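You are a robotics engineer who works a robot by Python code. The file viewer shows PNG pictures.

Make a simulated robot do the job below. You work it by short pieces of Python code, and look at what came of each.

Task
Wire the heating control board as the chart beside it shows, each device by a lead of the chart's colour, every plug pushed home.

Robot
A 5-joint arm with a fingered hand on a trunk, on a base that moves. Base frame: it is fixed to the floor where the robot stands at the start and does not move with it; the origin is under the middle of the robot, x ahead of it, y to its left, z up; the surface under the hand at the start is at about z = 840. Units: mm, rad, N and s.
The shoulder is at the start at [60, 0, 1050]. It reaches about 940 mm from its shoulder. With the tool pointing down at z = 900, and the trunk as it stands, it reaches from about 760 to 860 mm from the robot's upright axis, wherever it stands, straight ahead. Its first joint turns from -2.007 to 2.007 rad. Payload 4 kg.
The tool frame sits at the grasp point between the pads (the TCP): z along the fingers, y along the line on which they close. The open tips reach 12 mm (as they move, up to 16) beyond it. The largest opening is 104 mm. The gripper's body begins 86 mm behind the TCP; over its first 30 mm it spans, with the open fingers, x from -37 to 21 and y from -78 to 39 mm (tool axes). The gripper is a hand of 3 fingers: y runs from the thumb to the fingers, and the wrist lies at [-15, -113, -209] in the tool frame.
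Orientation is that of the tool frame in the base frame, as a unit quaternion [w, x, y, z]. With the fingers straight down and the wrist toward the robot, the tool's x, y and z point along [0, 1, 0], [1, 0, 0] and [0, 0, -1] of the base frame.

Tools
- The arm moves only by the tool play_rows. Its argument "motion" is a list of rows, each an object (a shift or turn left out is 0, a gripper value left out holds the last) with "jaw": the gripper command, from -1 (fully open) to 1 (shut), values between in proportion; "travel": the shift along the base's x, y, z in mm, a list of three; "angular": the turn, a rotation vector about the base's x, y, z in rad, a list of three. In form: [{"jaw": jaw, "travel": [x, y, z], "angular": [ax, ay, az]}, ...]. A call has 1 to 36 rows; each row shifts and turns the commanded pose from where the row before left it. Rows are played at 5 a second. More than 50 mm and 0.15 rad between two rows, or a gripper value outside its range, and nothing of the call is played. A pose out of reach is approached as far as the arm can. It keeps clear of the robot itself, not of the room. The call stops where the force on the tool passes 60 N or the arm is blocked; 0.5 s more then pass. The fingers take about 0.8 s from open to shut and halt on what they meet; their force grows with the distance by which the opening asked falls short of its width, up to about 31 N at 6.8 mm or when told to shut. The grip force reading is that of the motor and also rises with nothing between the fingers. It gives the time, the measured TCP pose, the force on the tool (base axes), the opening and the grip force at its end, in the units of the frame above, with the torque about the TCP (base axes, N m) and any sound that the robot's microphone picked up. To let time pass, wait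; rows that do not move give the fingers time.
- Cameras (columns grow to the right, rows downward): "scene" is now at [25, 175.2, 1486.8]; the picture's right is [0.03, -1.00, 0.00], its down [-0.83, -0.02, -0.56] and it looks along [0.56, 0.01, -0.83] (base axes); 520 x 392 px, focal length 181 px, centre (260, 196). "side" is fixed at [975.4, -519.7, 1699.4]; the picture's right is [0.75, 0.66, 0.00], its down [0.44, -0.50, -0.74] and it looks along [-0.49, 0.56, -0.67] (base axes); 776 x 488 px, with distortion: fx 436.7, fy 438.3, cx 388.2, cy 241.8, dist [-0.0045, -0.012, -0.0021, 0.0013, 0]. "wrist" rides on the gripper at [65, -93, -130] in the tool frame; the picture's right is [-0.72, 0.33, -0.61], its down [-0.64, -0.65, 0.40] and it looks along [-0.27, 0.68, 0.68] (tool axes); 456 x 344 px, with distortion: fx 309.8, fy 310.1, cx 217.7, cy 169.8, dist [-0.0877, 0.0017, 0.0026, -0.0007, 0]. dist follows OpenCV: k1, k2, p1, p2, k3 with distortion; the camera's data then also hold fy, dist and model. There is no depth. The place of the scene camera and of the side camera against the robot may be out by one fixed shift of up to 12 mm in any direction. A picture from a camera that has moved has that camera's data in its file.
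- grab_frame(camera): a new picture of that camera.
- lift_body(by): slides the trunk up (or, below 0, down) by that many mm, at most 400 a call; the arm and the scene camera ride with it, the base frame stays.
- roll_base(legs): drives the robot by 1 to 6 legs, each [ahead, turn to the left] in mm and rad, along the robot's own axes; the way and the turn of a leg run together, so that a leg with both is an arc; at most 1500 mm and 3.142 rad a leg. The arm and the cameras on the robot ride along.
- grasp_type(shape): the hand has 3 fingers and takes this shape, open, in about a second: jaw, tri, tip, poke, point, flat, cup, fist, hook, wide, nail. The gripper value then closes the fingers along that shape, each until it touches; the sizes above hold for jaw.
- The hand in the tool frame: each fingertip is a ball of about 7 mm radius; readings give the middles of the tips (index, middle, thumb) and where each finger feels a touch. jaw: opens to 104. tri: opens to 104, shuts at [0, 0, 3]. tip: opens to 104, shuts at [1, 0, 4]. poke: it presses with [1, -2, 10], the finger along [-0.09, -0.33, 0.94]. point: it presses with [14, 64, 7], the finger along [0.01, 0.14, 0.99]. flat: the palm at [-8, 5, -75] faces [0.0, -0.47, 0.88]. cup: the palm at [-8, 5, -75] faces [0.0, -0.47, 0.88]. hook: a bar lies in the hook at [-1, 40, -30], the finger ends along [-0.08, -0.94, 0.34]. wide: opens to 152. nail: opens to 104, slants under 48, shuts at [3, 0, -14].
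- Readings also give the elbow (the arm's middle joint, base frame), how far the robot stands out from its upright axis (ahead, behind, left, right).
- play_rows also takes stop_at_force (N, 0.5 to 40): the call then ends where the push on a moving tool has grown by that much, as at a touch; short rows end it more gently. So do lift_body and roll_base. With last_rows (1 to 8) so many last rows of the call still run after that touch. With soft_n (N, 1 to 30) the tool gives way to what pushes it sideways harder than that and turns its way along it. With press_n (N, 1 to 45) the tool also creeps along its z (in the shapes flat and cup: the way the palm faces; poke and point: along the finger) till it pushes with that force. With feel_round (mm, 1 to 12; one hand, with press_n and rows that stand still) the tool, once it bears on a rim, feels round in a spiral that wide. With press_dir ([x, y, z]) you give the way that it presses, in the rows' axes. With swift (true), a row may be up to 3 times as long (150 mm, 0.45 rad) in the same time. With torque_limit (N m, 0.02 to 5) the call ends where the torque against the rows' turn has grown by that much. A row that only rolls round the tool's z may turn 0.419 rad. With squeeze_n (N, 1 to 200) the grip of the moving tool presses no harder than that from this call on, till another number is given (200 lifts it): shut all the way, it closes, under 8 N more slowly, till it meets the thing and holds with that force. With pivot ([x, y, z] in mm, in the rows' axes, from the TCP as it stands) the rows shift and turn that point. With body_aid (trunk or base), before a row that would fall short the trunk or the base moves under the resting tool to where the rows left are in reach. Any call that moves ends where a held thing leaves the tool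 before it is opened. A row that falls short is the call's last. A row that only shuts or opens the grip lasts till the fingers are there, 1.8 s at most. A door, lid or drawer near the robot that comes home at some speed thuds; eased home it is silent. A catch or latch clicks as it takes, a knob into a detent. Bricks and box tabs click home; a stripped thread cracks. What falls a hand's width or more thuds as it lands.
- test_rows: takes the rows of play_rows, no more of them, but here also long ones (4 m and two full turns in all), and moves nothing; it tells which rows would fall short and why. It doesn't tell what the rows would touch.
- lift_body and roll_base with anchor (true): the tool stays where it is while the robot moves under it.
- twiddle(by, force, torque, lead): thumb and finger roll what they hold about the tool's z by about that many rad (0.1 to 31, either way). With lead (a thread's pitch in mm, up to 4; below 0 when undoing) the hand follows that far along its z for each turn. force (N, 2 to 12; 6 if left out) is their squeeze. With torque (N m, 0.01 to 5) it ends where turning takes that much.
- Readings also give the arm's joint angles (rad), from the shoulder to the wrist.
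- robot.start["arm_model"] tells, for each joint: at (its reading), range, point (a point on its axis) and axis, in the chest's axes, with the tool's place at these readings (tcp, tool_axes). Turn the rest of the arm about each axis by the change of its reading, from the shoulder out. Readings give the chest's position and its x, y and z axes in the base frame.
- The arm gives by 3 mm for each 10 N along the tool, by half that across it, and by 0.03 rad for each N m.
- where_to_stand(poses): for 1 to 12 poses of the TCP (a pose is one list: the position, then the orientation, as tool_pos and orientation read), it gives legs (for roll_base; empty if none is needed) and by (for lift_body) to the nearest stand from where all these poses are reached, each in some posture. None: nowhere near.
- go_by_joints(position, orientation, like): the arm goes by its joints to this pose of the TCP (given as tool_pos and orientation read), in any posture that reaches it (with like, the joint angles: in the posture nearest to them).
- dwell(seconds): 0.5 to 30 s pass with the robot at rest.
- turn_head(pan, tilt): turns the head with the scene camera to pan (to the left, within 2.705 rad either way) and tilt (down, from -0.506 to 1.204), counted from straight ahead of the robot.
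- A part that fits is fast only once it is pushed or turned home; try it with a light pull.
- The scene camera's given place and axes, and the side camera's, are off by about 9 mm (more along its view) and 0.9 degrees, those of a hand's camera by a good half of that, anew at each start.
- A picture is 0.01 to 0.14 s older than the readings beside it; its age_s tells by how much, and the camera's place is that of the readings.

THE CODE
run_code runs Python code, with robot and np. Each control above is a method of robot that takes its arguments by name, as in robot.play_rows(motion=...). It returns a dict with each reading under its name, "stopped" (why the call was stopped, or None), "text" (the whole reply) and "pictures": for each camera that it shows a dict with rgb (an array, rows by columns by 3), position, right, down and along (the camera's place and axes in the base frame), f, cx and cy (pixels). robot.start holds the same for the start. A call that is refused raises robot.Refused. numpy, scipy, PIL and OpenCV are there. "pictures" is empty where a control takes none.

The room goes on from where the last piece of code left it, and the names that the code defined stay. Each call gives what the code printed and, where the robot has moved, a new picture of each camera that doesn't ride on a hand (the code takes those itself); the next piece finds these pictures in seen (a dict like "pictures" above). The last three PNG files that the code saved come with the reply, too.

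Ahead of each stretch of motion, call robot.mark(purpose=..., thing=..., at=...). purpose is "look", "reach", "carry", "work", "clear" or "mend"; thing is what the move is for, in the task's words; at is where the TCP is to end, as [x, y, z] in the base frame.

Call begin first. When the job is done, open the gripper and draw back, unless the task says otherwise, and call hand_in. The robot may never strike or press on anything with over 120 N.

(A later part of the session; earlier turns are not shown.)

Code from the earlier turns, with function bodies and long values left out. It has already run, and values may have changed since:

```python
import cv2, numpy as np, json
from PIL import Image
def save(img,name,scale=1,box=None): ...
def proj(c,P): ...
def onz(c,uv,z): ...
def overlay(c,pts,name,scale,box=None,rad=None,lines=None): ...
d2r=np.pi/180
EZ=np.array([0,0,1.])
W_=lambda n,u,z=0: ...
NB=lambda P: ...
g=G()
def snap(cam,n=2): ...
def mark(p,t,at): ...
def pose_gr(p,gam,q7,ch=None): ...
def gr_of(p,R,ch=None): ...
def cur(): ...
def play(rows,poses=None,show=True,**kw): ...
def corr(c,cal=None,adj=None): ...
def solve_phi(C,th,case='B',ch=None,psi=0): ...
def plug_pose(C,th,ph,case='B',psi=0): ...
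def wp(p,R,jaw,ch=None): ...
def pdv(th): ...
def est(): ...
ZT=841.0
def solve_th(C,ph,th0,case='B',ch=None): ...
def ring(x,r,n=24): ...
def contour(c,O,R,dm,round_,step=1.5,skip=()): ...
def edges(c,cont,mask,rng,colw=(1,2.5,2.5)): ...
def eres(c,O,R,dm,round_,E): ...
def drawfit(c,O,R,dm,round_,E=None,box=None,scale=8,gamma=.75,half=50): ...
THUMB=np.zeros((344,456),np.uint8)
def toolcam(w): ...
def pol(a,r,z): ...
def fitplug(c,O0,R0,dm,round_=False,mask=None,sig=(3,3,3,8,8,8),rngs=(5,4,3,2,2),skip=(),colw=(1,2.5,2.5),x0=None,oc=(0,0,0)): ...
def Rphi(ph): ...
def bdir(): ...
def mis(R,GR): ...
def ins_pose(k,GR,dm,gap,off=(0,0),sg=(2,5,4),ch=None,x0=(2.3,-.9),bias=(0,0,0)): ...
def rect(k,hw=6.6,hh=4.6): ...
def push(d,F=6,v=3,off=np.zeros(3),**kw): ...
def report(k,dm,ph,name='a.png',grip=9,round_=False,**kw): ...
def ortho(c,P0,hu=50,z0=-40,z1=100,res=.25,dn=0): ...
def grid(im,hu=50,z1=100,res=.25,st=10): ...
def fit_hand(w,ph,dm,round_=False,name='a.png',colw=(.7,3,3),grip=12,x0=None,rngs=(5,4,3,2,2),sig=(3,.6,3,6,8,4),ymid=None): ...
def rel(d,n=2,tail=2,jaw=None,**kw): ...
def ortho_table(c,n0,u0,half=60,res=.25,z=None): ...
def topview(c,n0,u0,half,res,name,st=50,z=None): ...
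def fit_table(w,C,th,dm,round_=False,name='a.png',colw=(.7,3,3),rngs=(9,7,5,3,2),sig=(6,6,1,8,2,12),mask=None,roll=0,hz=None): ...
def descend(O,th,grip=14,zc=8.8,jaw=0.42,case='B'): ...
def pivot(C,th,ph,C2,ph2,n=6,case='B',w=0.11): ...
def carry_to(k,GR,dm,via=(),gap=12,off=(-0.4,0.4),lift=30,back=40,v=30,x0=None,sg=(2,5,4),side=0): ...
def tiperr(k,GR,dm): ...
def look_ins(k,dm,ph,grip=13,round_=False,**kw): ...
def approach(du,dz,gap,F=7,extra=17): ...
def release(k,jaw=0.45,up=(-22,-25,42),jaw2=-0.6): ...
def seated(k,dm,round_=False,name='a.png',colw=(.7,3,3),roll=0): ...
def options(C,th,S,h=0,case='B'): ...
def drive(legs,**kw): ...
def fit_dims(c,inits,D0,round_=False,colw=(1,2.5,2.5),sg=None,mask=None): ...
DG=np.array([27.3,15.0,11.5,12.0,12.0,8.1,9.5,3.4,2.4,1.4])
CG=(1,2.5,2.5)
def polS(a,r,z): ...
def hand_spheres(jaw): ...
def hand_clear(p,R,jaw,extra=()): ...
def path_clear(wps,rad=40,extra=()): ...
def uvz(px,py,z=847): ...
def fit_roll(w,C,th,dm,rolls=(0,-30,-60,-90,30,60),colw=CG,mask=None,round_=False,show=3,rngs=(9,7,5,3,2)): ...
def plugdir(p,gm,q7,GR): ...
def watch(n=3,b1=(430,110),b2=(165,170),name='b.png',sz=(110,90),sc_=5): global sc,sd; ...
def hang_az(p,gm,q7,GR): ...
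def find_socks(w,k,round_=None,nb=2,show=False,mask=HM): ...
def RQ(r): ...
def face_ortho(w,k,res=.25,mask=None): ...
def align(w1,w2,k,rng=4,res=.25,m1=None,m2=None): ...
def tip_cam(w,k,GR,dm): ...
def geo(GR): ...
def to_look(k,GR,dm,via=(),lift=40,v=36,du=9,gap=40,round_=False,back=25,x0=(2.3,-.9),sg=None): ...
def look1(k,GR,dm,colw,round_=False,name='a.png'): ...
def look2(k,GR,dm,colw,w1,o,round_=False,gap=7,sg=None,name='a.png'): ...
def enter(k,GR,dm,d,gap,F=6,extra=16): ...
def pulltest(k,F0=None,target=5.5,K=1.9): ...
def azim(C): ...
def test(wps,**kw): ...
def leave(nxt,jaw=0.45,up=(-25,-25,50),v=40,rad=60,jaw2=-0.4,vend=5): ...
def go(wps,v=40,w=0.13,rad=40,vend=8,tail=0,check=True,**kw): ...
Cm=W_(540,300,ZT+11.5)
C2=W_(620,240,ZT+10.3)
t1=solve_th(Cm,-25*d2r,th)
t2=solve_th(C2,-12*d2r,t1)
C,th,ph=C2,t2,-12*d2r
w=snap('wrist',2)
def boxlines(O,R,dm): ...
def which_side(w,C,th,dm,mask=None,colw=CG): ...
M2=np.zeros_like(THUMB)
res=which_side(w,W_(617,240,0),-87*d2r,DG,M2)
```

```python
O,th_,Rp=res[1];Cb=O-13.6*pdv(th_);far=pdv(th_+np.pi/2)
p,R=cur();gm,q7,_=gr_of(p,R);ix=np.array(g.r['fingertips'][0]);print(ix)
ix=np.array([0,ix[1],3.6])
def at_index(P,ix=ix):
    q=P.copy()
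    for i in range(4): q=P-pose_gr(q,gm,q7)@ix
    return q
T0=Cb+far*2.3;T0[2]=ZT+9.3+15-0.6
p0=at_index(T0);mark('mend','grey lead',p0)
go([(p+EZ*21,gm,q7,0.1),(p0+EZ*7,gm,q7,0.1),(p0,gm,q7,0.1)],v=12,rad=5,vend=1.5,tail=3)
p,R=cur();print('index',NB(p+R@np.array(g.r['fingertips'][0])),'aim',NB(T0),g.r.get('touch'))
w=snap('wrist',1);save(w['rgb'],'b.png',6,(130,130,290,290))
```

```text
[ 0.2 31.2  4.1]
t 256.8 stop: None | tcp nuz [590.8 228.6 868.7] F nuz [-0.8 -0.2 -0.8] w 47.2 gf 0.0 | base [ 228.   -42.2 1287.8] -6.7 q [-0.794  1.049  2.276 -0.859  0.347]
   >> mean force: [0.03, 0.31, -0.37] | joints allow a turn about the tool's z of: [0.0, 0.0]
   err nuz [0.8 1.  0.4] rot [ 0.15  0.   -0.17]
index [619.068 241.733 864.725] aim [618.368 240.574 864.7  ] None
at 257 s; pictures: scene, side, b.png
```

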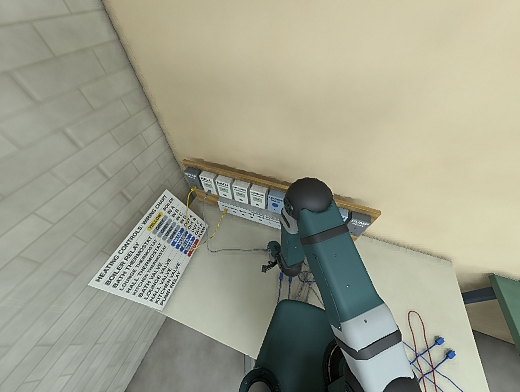

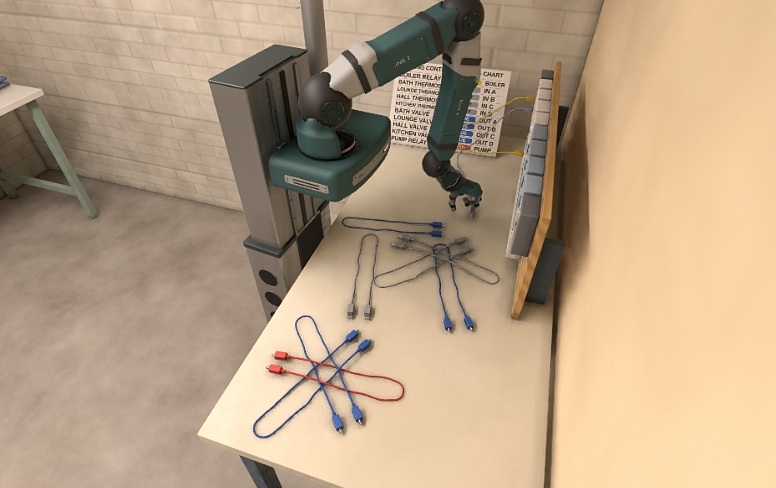

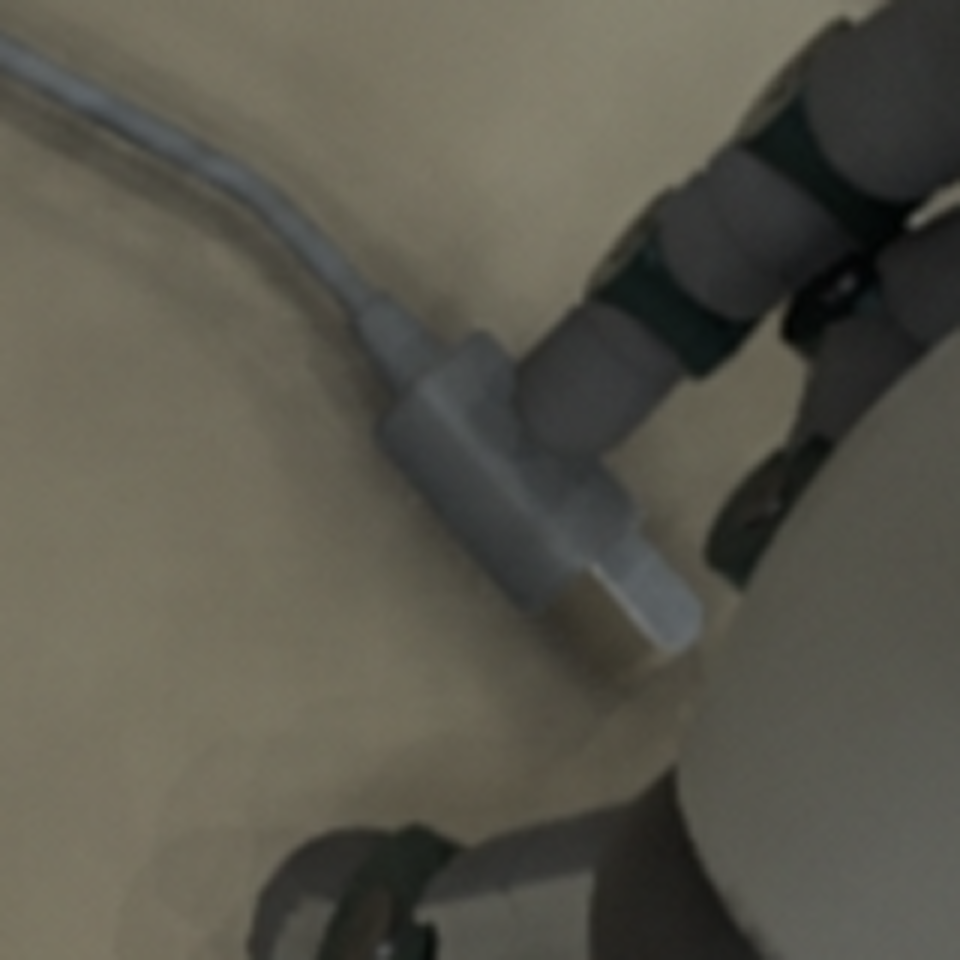

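```python
dz=0
for i in range(3):
    rel([0,0,-1.3],1,2);dz-=1.3
    if g.r.get('touch') and g.r['touch'][0]: break
print(dz,g.r.get('touch'))
w=snap('wrist',1);save(w['rgb'],'c.png',5,(130,130,290,290))
if g.r.get('touch') and g.r['touch'][0]:
    b=p0+EZ*(dz-0.3);g.cmd=(p0+EZ*dz,pose_gr(p0+EZ*dz,gm,q7))
    go([(b+far*8,gm,q7,.1),(b+far*16-EZ*1.8,gm,q7,.1),(b+far*22-EZ*5.5,gm,q7,.1)],v=4,rad=3,vend=3)
    print(g.r.get('touch'))
    w=snap('wrist',2);save(w['rgb'],'b.png',5,(130,130,290,290))
```

```text
t 257.5 stop: None | tcp nuz [590.7 228.5 867. ] F nuz [ 0.7 -1.2 -0.2] w 47.2 gf 0.0 | base [ 227.9  -42.3 1287.8] -6.7 q [-0.794  1.052  2.274 -0.86   0.347]
   >> mean force: [0.09, 0.21, 0.0] | joints allow a turn about the tool's z of: [0.0, 0.0]
   mean F nuz [0.17 0.15 0.  ]
t 258.2 stop: None | tcp nuz [591.4 229.2 866.2] F nuz [-0.1 -0.5  2. ] w 47.2 gf 0.0 | base [ 227.9  -42.3 1287.8] -6.7 q [-0.794  1.054  2.272 -0.862  0.347]
   >> mean force: [-0.44, 0.43, 1.49] | touch: [[-5.0, 33.0, 11.7], -, -] | joints allow a turn about the tool's z of: [0.0, 0.0]
   mean F nuz [-0.22  0.57  1.49]
-2.6 [[-5.0, 33.0, 11.7], None, None]
t 259.9 stop: None | tcp nuz [611.6 227.5 859.3] F nuz [ 0.2 -0.2  0. ] w 44.2 gf 0.1 | base [ 228.   -42.3 1287.7] -6.7 q [-0.764  1.072  2.217 -0.819  0.342]
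   >> joints allow a turn about the tool's z of: [0.0, 0.0]
   err nuz [-0.4 -0.4 -0.6] rot [-0.16  0.07  0.18]
None
at 260 s; pictures: scene, side, c.png, b.png
```

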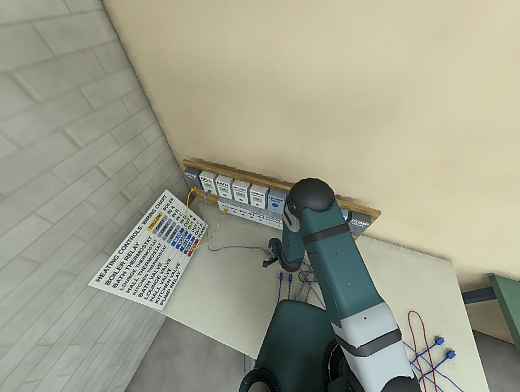

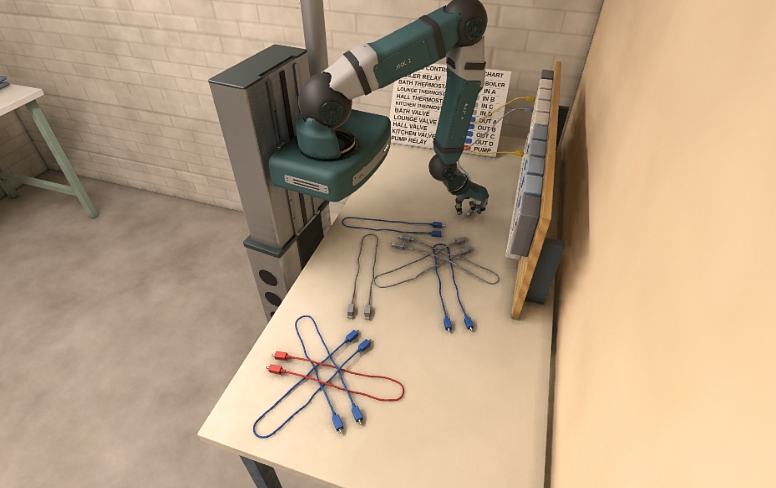

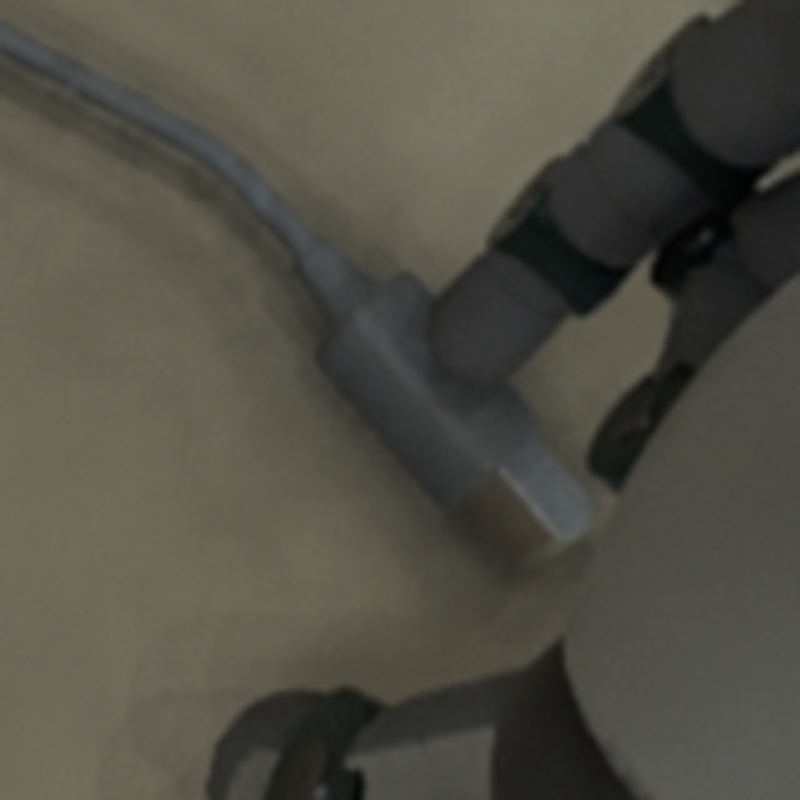

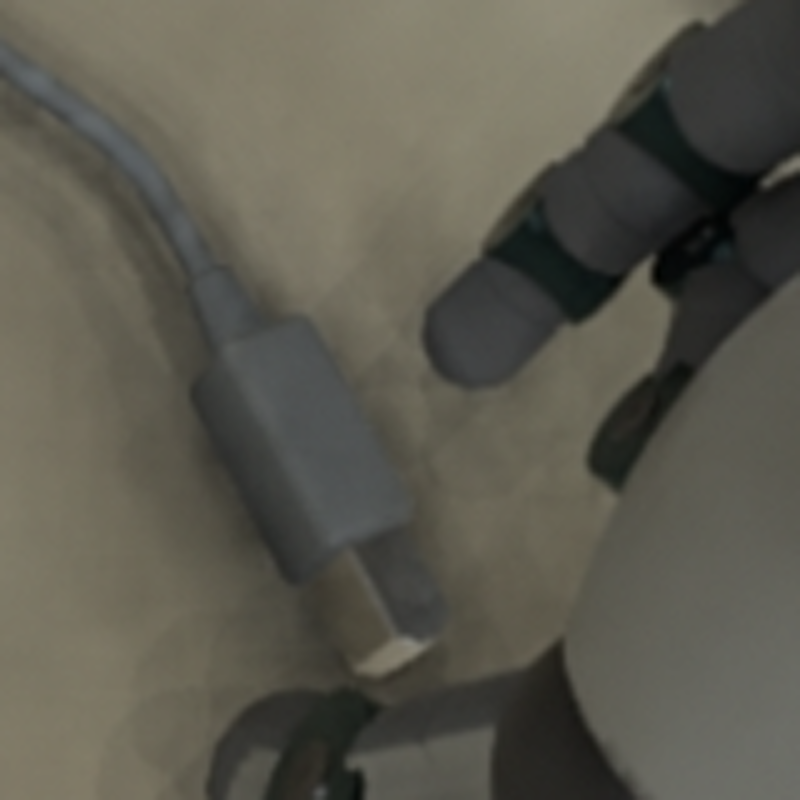

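```python
Cg=onz(corr(w),(130+300/5,130+440/5),ZT+7.5);print(NB(Cg))
res=which_side(w,Cg,-103*d2r,DG)
save(w['rgb'],'b.png',2)
```

```text
[613.357 241.019 848.5  ]
plug front [609.6 226.7 846.9] th -105.0 x [ 1.2  0.1 -0.2  0.1 -0.  -2. ] rms 0.51 n 130
plug front [608.6 227.3 849.1] th -103.8 x [ 0.7  0.3  1.3 -0.2 -0.8  0. ] rms 0.45 n 130
at 260 s; pictures: a.png, b.png
```

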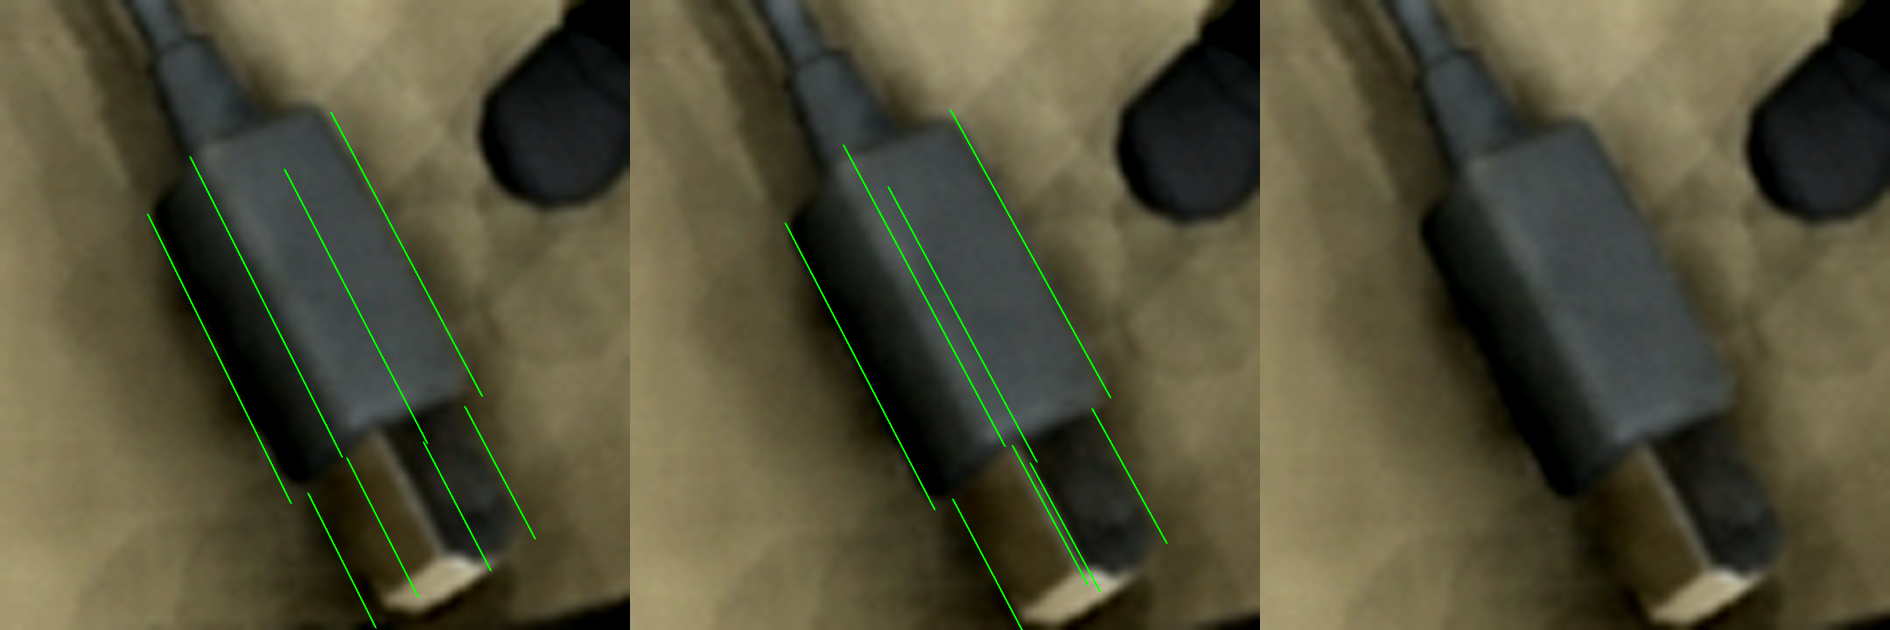

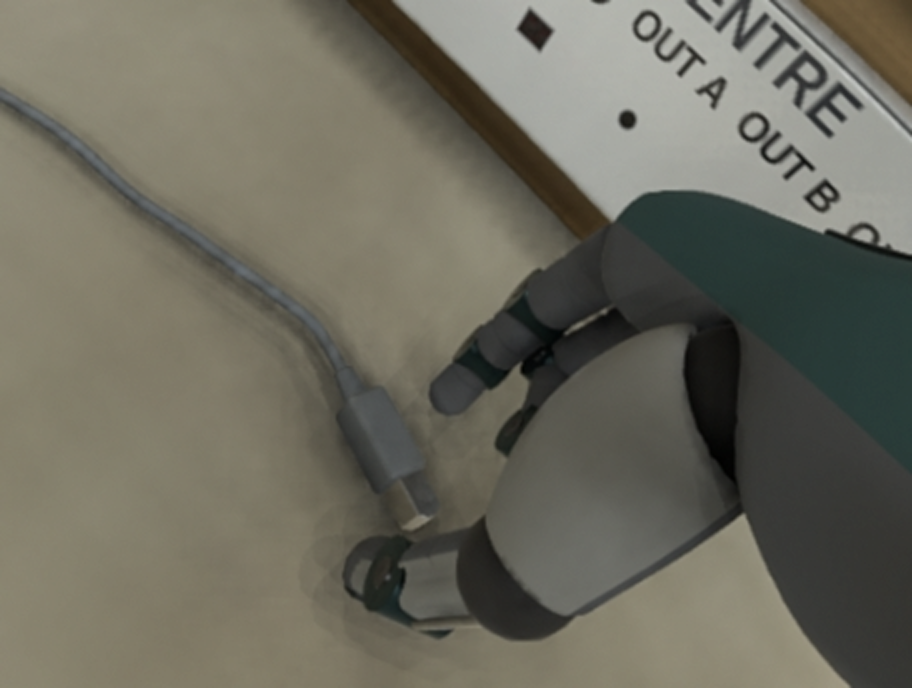

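```python
p,R=est();gm,q7,_=gr_of(p,R)
pe=p+W_(30,8,-3.5);mark('mend','grey lead',pe)
go([(p+W_(10,8,-3.5),gm,q7,.1),(pe,gm,q7,.1),(pe+W_(-7,0,8),gm,q7,.1)],v=8,rad=2,vend=4)
w=snap('wrist',2);save(w['rgb'],'b.png',2)
```

```text
t 261.5 stop: None | tcp nuz [635.2 235.5 864.2] F nuz [ 1.   0.5 -0.3] w 47.4 gf 0.0 | base [ 227.9  -42.3 1287.8] -6.7 q [-0.745  1.058  2.159 -0.745  0.346]
   >> joints allow a turn about the tool's z of: [0.0, 0.0]
   err nuz [ 0.5 -0.2  0.1] rot [ 0.13  0.24 -0.19]
at 262 s; pictures: scene, side, b.png
```

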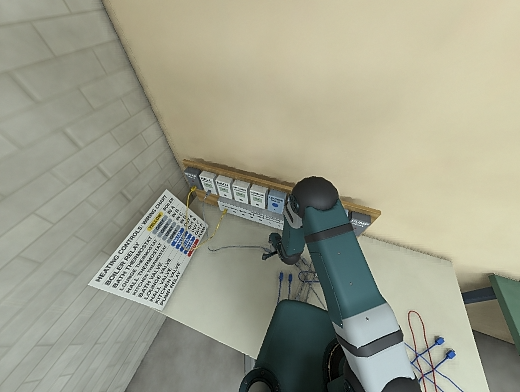

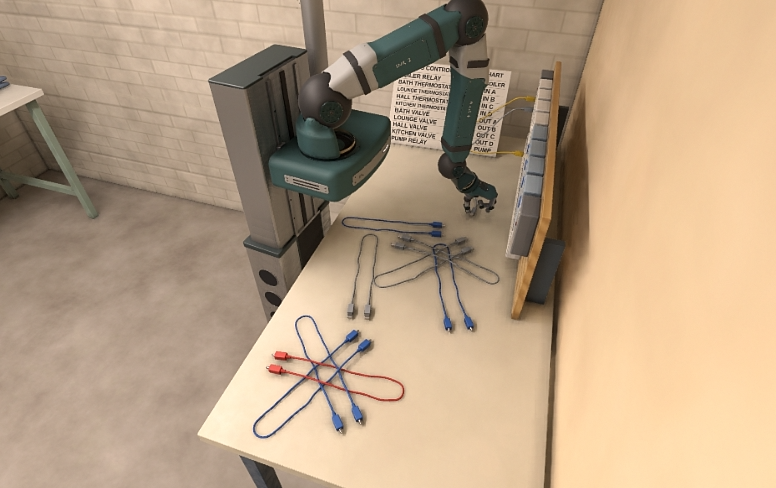

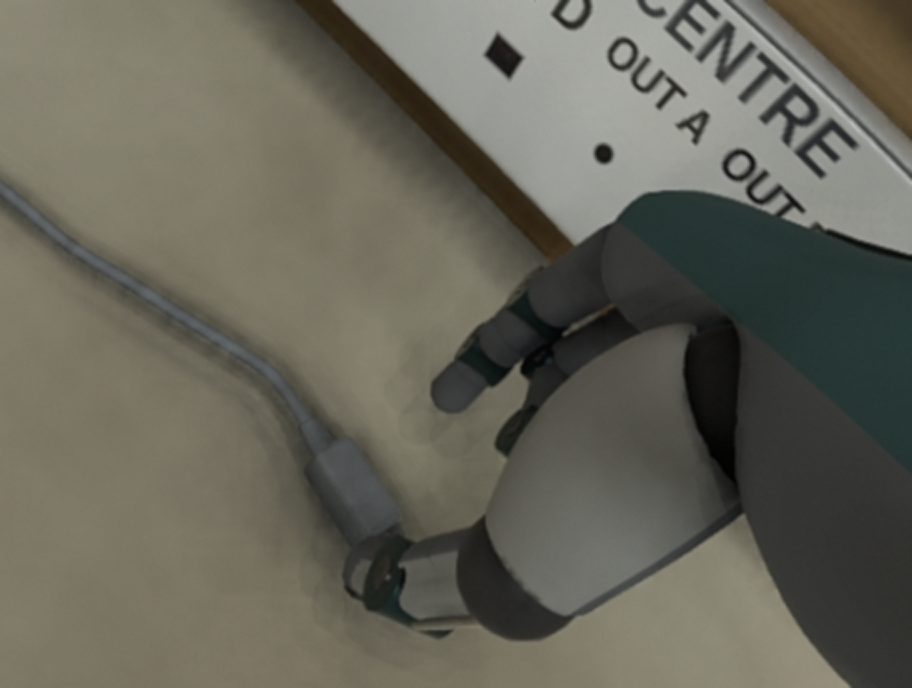

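```python
Cg=onz(corr(w),(352/2,490/2),ZT+7.5);print(NB(Cg))
M2=np.zeros_like(THUMB);M2[264:,168:]=1
res=which_side(w,Cg,-93*d2r,DG,M2)
O,th_,Rp=res[1];Cb=O-14*pdv(th_);far=pdv(th_+np.pi/2);print(azim(Cb))
```

```text
[622.209 244.409 848.5  ]
plug front [620.  231.2 846.8] th -99.9 x [-0.2  0.1 -0.3  0.1 -0.  -6.9] rms 0.35 n 86
plug front [619.2 230.8 849. ] th -98.8 x [ 0.1  0.2  0.9 -0.3 -5.8 -0. ] rms 0.34 n 84
(41.35904761888099, 444.79561507646457)
at 262 s; pictures: a.png
```

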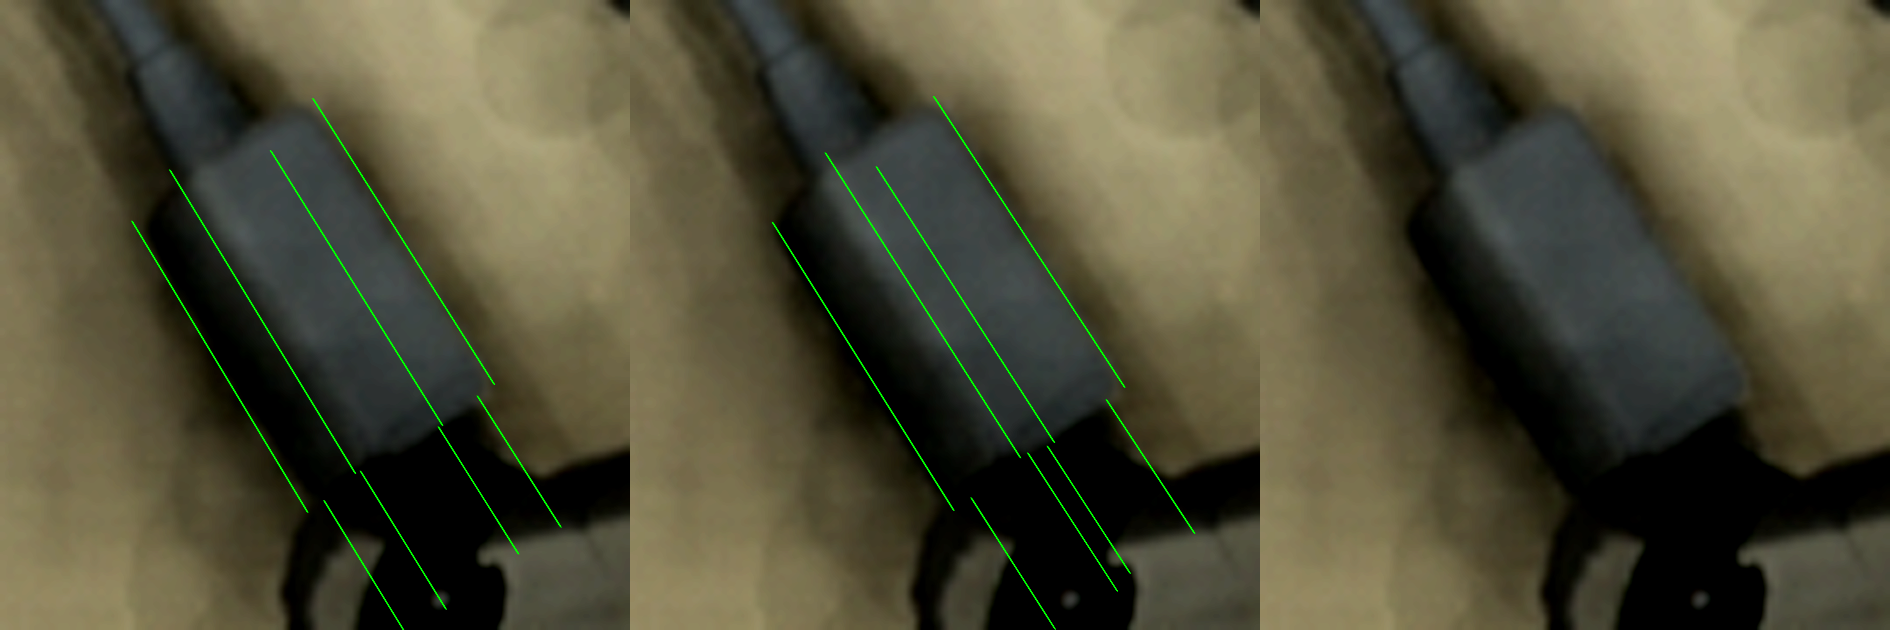

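```python
C=Cb.copy();C[2]=ZT+11;th=-80*d2r;ph=solve_phi(C,th)[0];p,R=plug_pose(C,th,ph)
mark('mend','grey lead',p)
go([wp(p+EZ*9+W_(2,-3),R,.35),wp(p,R,.35)],v=10,rad=4,vend=2)
play([{'jaw':1}],squeeze_n=3)
print(g.r['fingertips'],g.r.get('touch'))
Cm=W_(650,215,ZT+11);C2=W_(668,190,ZT+10.5)
t1=solve_th(Cm,-8*d2r,th+.3);t2=solve_th(C2,15*d2r,t1);print(t1/d2r,t2/d2r)
if g.r.get('touch') and g.r['touch'][0] and g.r['touch'][2] and g.r['gripper_force']>2:
    wps=[wp(*plug_pose(Cm,t1,-8*d2r),1),wp(*plug_pose(C2,t2,15*d2r),1)];print(path_clear(wps))
    go(wps,v=20,w=0.11,rad=30,vend=4)
    w=snap('wrist',1);save(w['rgb'],'c.png',2)
    play([{'jaw':0.0}])
    C,th,ph=C2,t2,15*d2r
    w=snap('wrist',2);save(w['rgb'],'b.png',2)
```

```text
t 262.8 stop: None | tcp nuz [623.  242.6 855.6] F nuz [ 0.6 -0.2  0.7] w 34.3 gf 0.1 | base [ 228.   -42.3 1287.8] -6.7 q [-0.761  1.129  2.18  -0.909  0.604]
   >> joints allow a turn about the tool's z of: [0.0, 0.0]
   err nuz [ 0.4 -0.6  0.7] rot [-0.06 -0.01 -0.  ]
t 264.3 stop: None | tcp nuz [623.1 242.4 855.7] F nuz [ 0.7 -0.2 -0.5] w 9.7 gf 2.5 | base [ 228.   -42.3 1287.8] -6.7 q [-0.761  1.129  2.182 -0.909  0.604]
   >> mean force: [0.11, -0.17, 0.05] | touch: [[2.0, 5.8, 5.4], -, [-0.5, -7.4, 2.6]] | joints allow a turn about the tool's z of: [0.0, 0.0]
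[[0.8, 10.9, 4.1], [-9.1, -4.2, -49.5], [0.2, -14.1, 3.4]] [[2.0, 5.8, 5.4], None, [-0.5, -7.4, 2.6]]
-67.40717046210375 -38.717322887221194
(33.4, 'hub', array([-13.,  35., -22.]))
t 266.8 stop: None | tcp nuz [667.3 191.7 855.6] F nuz [-0.1 -0.2 -0.3] w 9.2 gf 2.7 | base [ 227.9  -42.3 1287.8] -6.7 q [-0.682  1.072  2.138 -0.761 -0.415]
   >> touch: [[2.5, 4.8, 4.3], -, [0.0, -9.6, 3.1]] | joints allow a turn about the tool's z of: [0.0, 0.0]
   err nuz [-1.1  0.6  0.8] rot [ 0.27 -0.09  0.07]
t 268.1 stop: None | tcp nuz [667.5 191.9 855.6] F nuz [ 0.8 -0.7  0.3] w 51.3 gf 0.1 | base [ 228.   -42.3 1287.8] -6.7 q [-0.682  1.072  2.136 -0.757 -0.415]
   >> mean force: [-0.13, -0.16, 0.03] | joints allow a turn about the tool's z of: [0.0, 0.0]
at 268 s; pictures: scene, side, c.png, b.png
```

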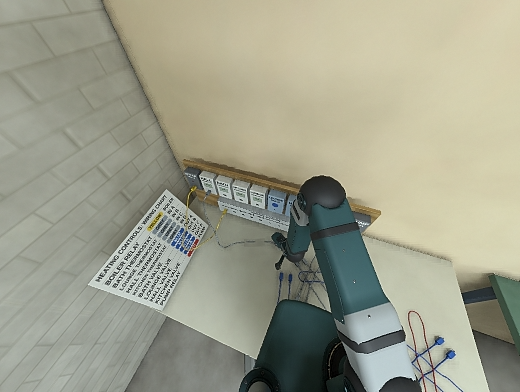

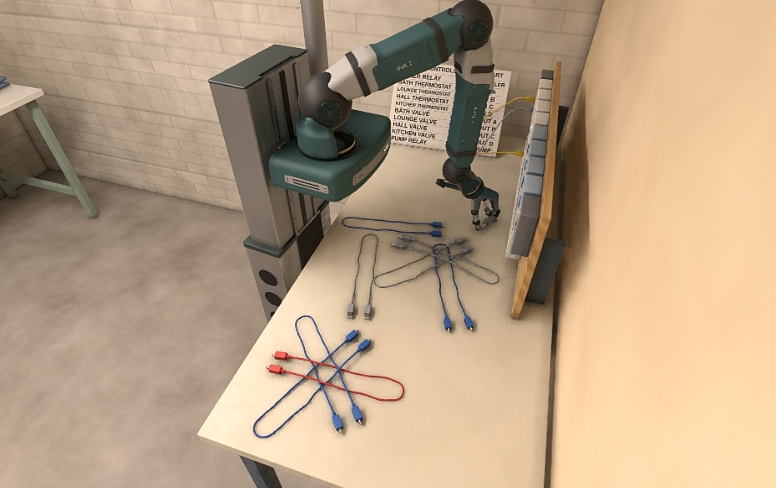

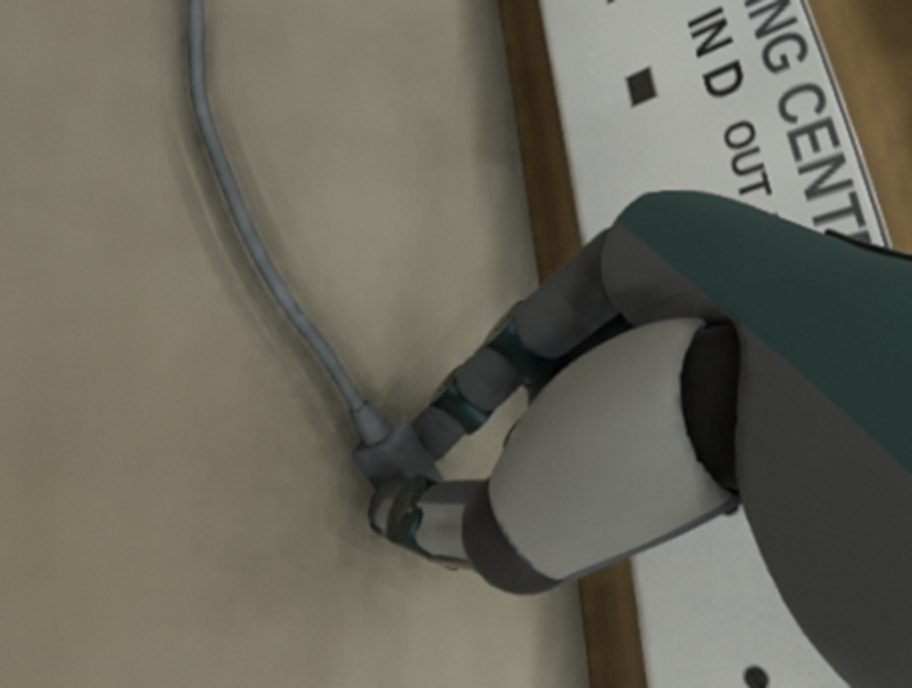

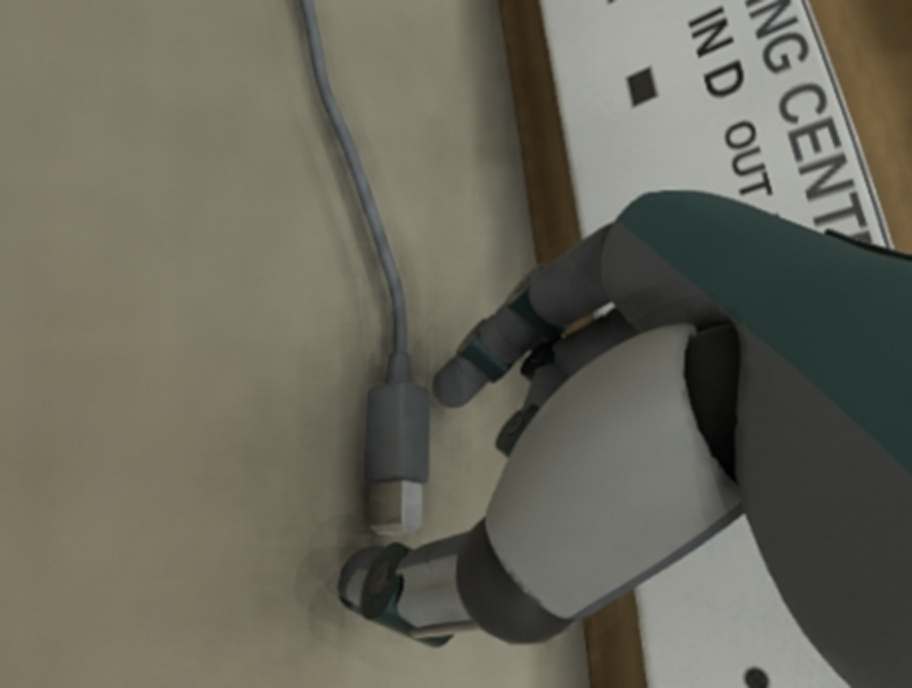

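```python
Cg=onz(corr(w),(398/2,435/2),ZT+7.5);print(NB(Cg))
res=which_side(w,Cg,-95*d2r,DG)
O,th_,Rp=res[1];Cb=O-14*pdv(th_);far=pdv(th_+np.pi/2);print(azim(Cb))
sc=snap('scene',3);sd=snap('side',3);topview(corr(sc),580,400,260,0.55,'b.png',st=50)
save(sd['rgb'],'c.png',6,(400,80,560,260))
```

```text
[666.878 200.519 848.5  ]
plug front [666.1 188.1 847.6] th -97.2 x [-1.2  0.8  0.5  0.2  0.  -2.2] rms 0.50 n 132
plug front [663.6 187.  849.2] th -97.9 x [ 0.1  0.4  1.4 -0.1 -2.9  0. ] rms 0.36 n 136
(33.49789189201653, 453.23351106643264)
at 268 s; pictures: a.png, b.png, c.png
```

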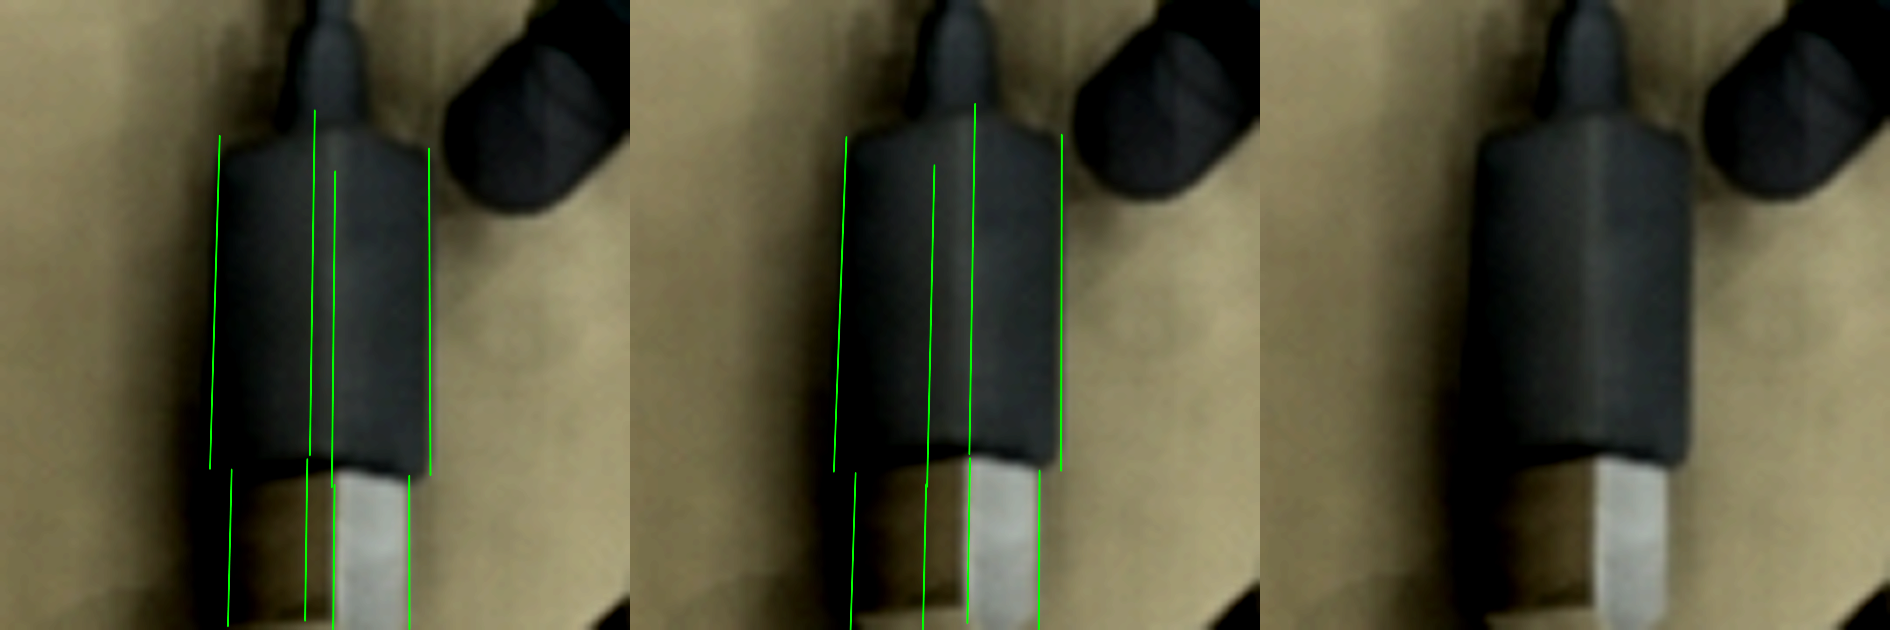

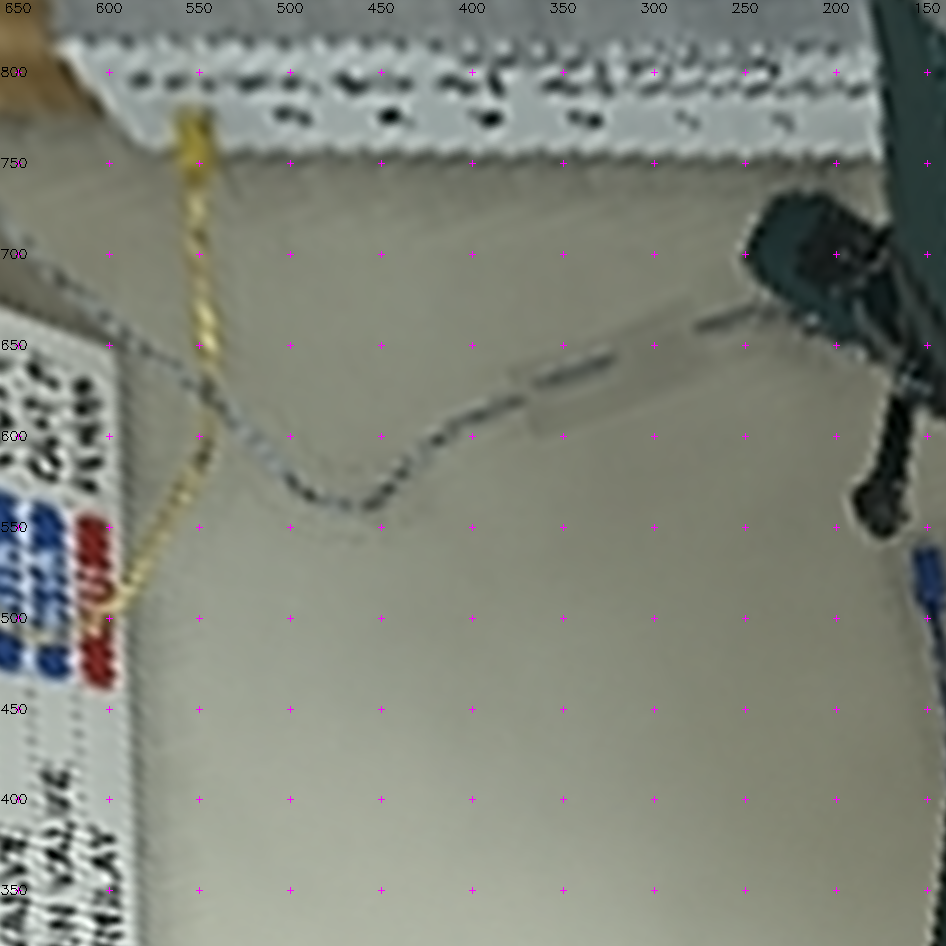

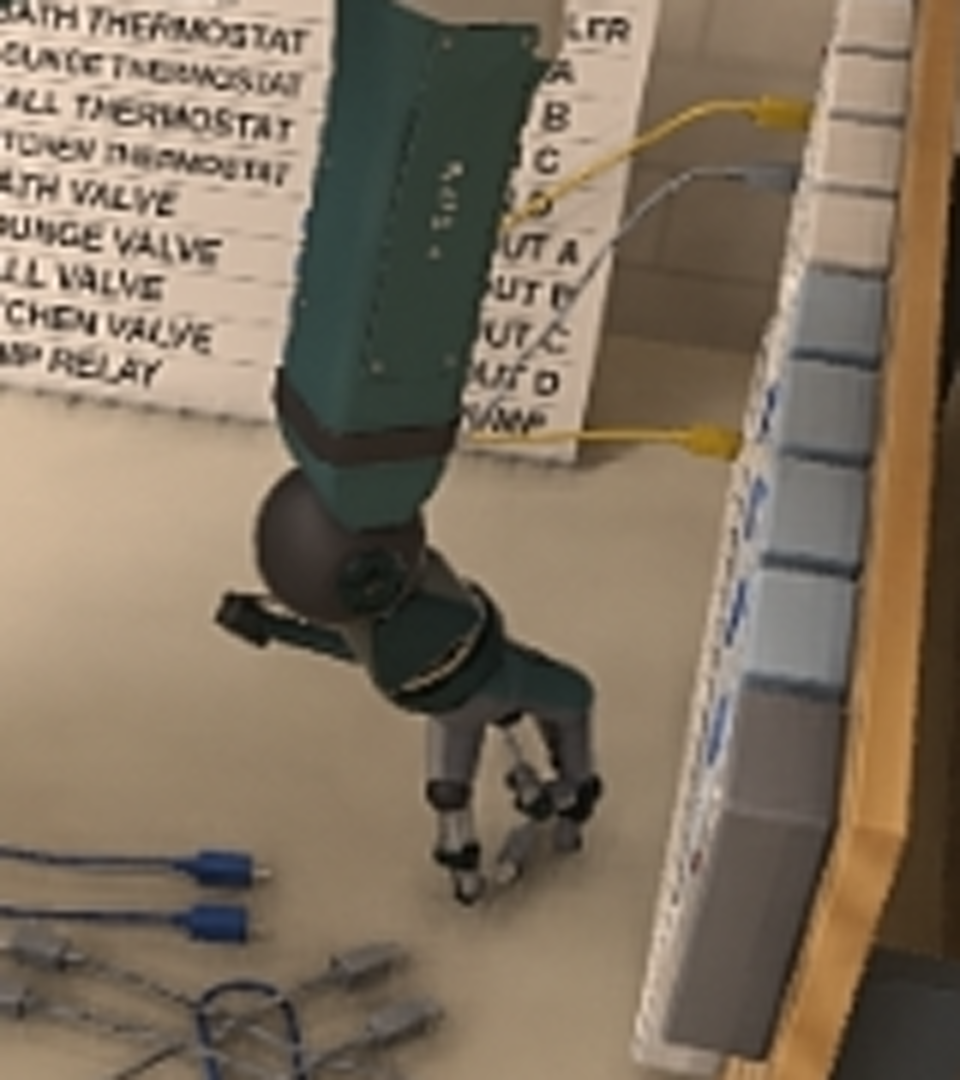

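```python
th=-88*d2r;ph=solve_phi(Cb,th)[0];p_,R_=plug_pose(Cb,th,ph);gm,q7,_=gr_of(p_,R_);print(ph/d2r)
JW=0.3;ixq=np.array([-4.7,25.5+2,3.6+7.5])
Q0=Cb-far*1.5;Q0[2]=853.6
arc=[(0,0),(5.8,1.5),(11.5,1.0),(16.7,-1.4),(19.5,-3.9)]
PP=[at_index(Q0+far*a+EZ*b,ixq) for a,b in arc]
p,R=est();g0,q0,_=gr_of(p,R)
wps=[(p+EZ*24,g0,q0,JW),(PP[0]+EZ*9,gm,q7,JW),(PP[0],gm,q7,JW)]
print(path_clear(wps+[(PP[-1],gm,q7,JW)],6))
mark('mend','grey lead',PP[0])
go(wps,v=16,w=0.12,rad=6,vend=1.5,tail=2)
dz=0
for i in range(3):
    if g.r.get('touch') and g.r['touch'][0]: break
    rel([0,0,-1.1],1,2);dz-=1.1
p,R=cur();print(dz,g.r['fingertips'][0],g.r.get('touch'))
if g.r.get('touch') and g.r['touch'][0]:
    q=p+R@np.array(g.r['touch'][0]);print('contact along/across',(q-Cb)@pdv(th_),(q-Cb)@far,q[2])
w=snap('wrist',1);save(w['rgb'],'b.png',5,(130,130,290,290))
```

```text
-22.71526366587167
(31.8, 'hub', array([  4.,  41., -24.]))
t 271.1 stop: None | tcp nuz [637.1 198.  866.2] F nuz [0.5 0.2 6.1] w 36.6 gf 0.1 | base [ 227.6  -42.5 1287.8] -6.7 q [-0.66   1.105  2.25  -0.96   0.611]
   >> mean force: [0.15, -0.04, 6.52] | touch: [[-3.8, 25.9, 10.5], -, -] | joints allow a turn about the tool's z of: [0.0, 0.0]
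   err nuz [ 0.5 -1.2  0.5] rot [ 0.12 -0.16 -0.07]
0 [0.6, 23.7, 3.3] [[-3.8, 25.9, 10.5], None, None]
contact along/across 0.910920578902528 -2.5172874177846585 855.1230824205097
at 271 s; pictures: scene, side, b.png
```

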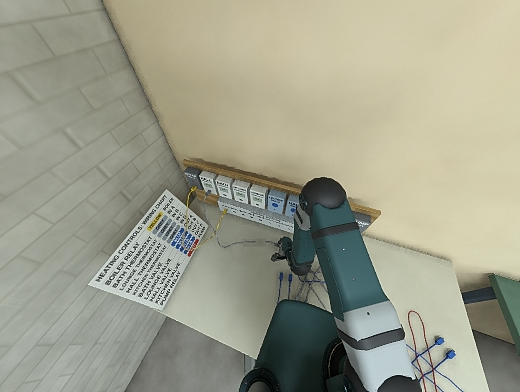

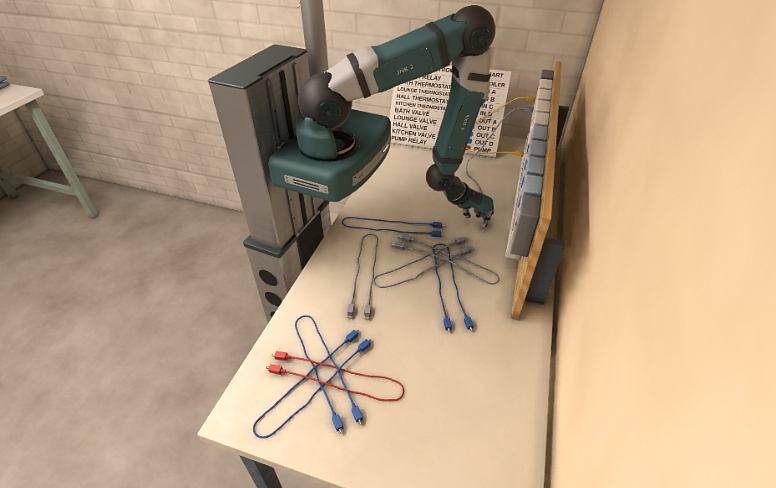

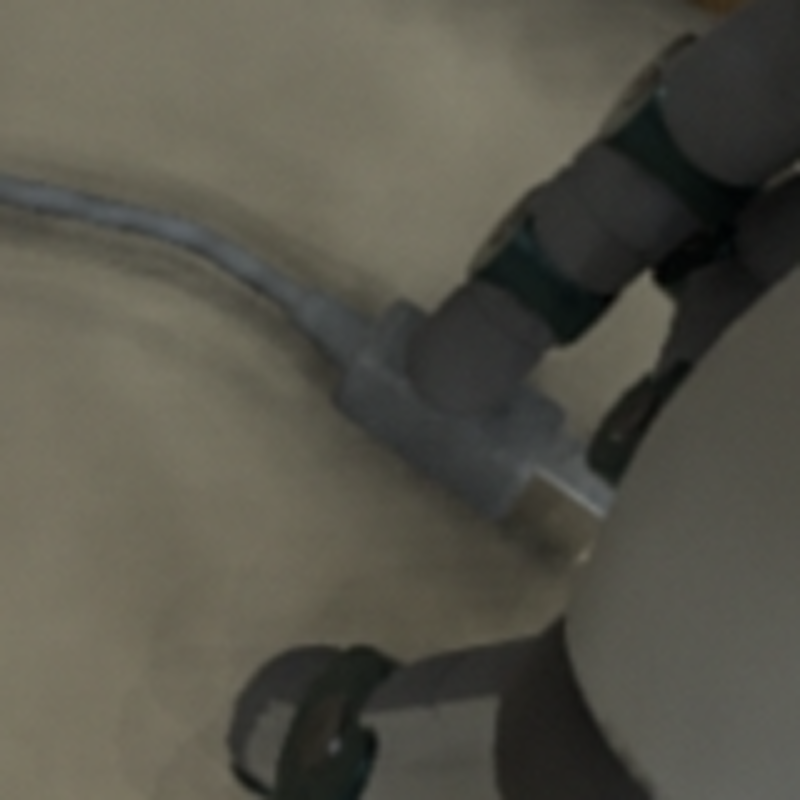

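```python
go([(PP[1]+EZ*1.0,gm,q7,JW),(PP[2]+EZ*1.0,gm,q7,JW)],v=4,rad=3,vend=3)
print(g.r.get('touch'))
w=snap('wrist',1);save(w['rgb'],'c.png',5,(130,130,290,290))
go([(PP[3]+EZ*1.0,gm,q7,JW),(PP[4]+EZ*1.0+far*2,gm,q7,JW)],v=4,rad=3,vend=3)
print(g.r.get('touch'))
w=snap('wrist',2);save(w['rgb'],'b.png',5,(130,130,290,290))
```

```text
t 272.2 stop: None | tcp nuz [649.1 197.8 867.9] F nuz [ 0.5 -1.2  2.4] w 35.6 gf 0.1 | base [ 228.   -42.3 1287.7] -6.7 q [-0.646  1.094  2.227 -0.92   0.609]
   >> touch: [[-5.1, 27.5, 11.3], -, -] | joints allow a turn about the tool's z of: [0.0, 0.0]
   err nuz [ 1.1 -0.3  0.2] rot [-0.01  0.19  0.06]
[[-5.1, 27.5, 11.3], None, None]
t 273.7 stop: None | tcp nuz [658.4 197.3 862.6] F nuz [2.6 0.2 2.9] w 34.3 gf 0.1 | base [ 228.1  -42.4 1287.8] -6.7 q [-0.632  1.108  2.196 -0.904  0.604]
   >> touch: [[0.3, 22.4, 8.2], -, -] | joints allow a turn about the tool's z of: [0.0, 0.0]
   err nuz [ 0.5  0.3 -0.2] rot [-0.09 -0.05  0.41]
[[0.3, 22.4, 8.2], None, None]
at 274 s; pictures: scene, side, c.png, b.png
```

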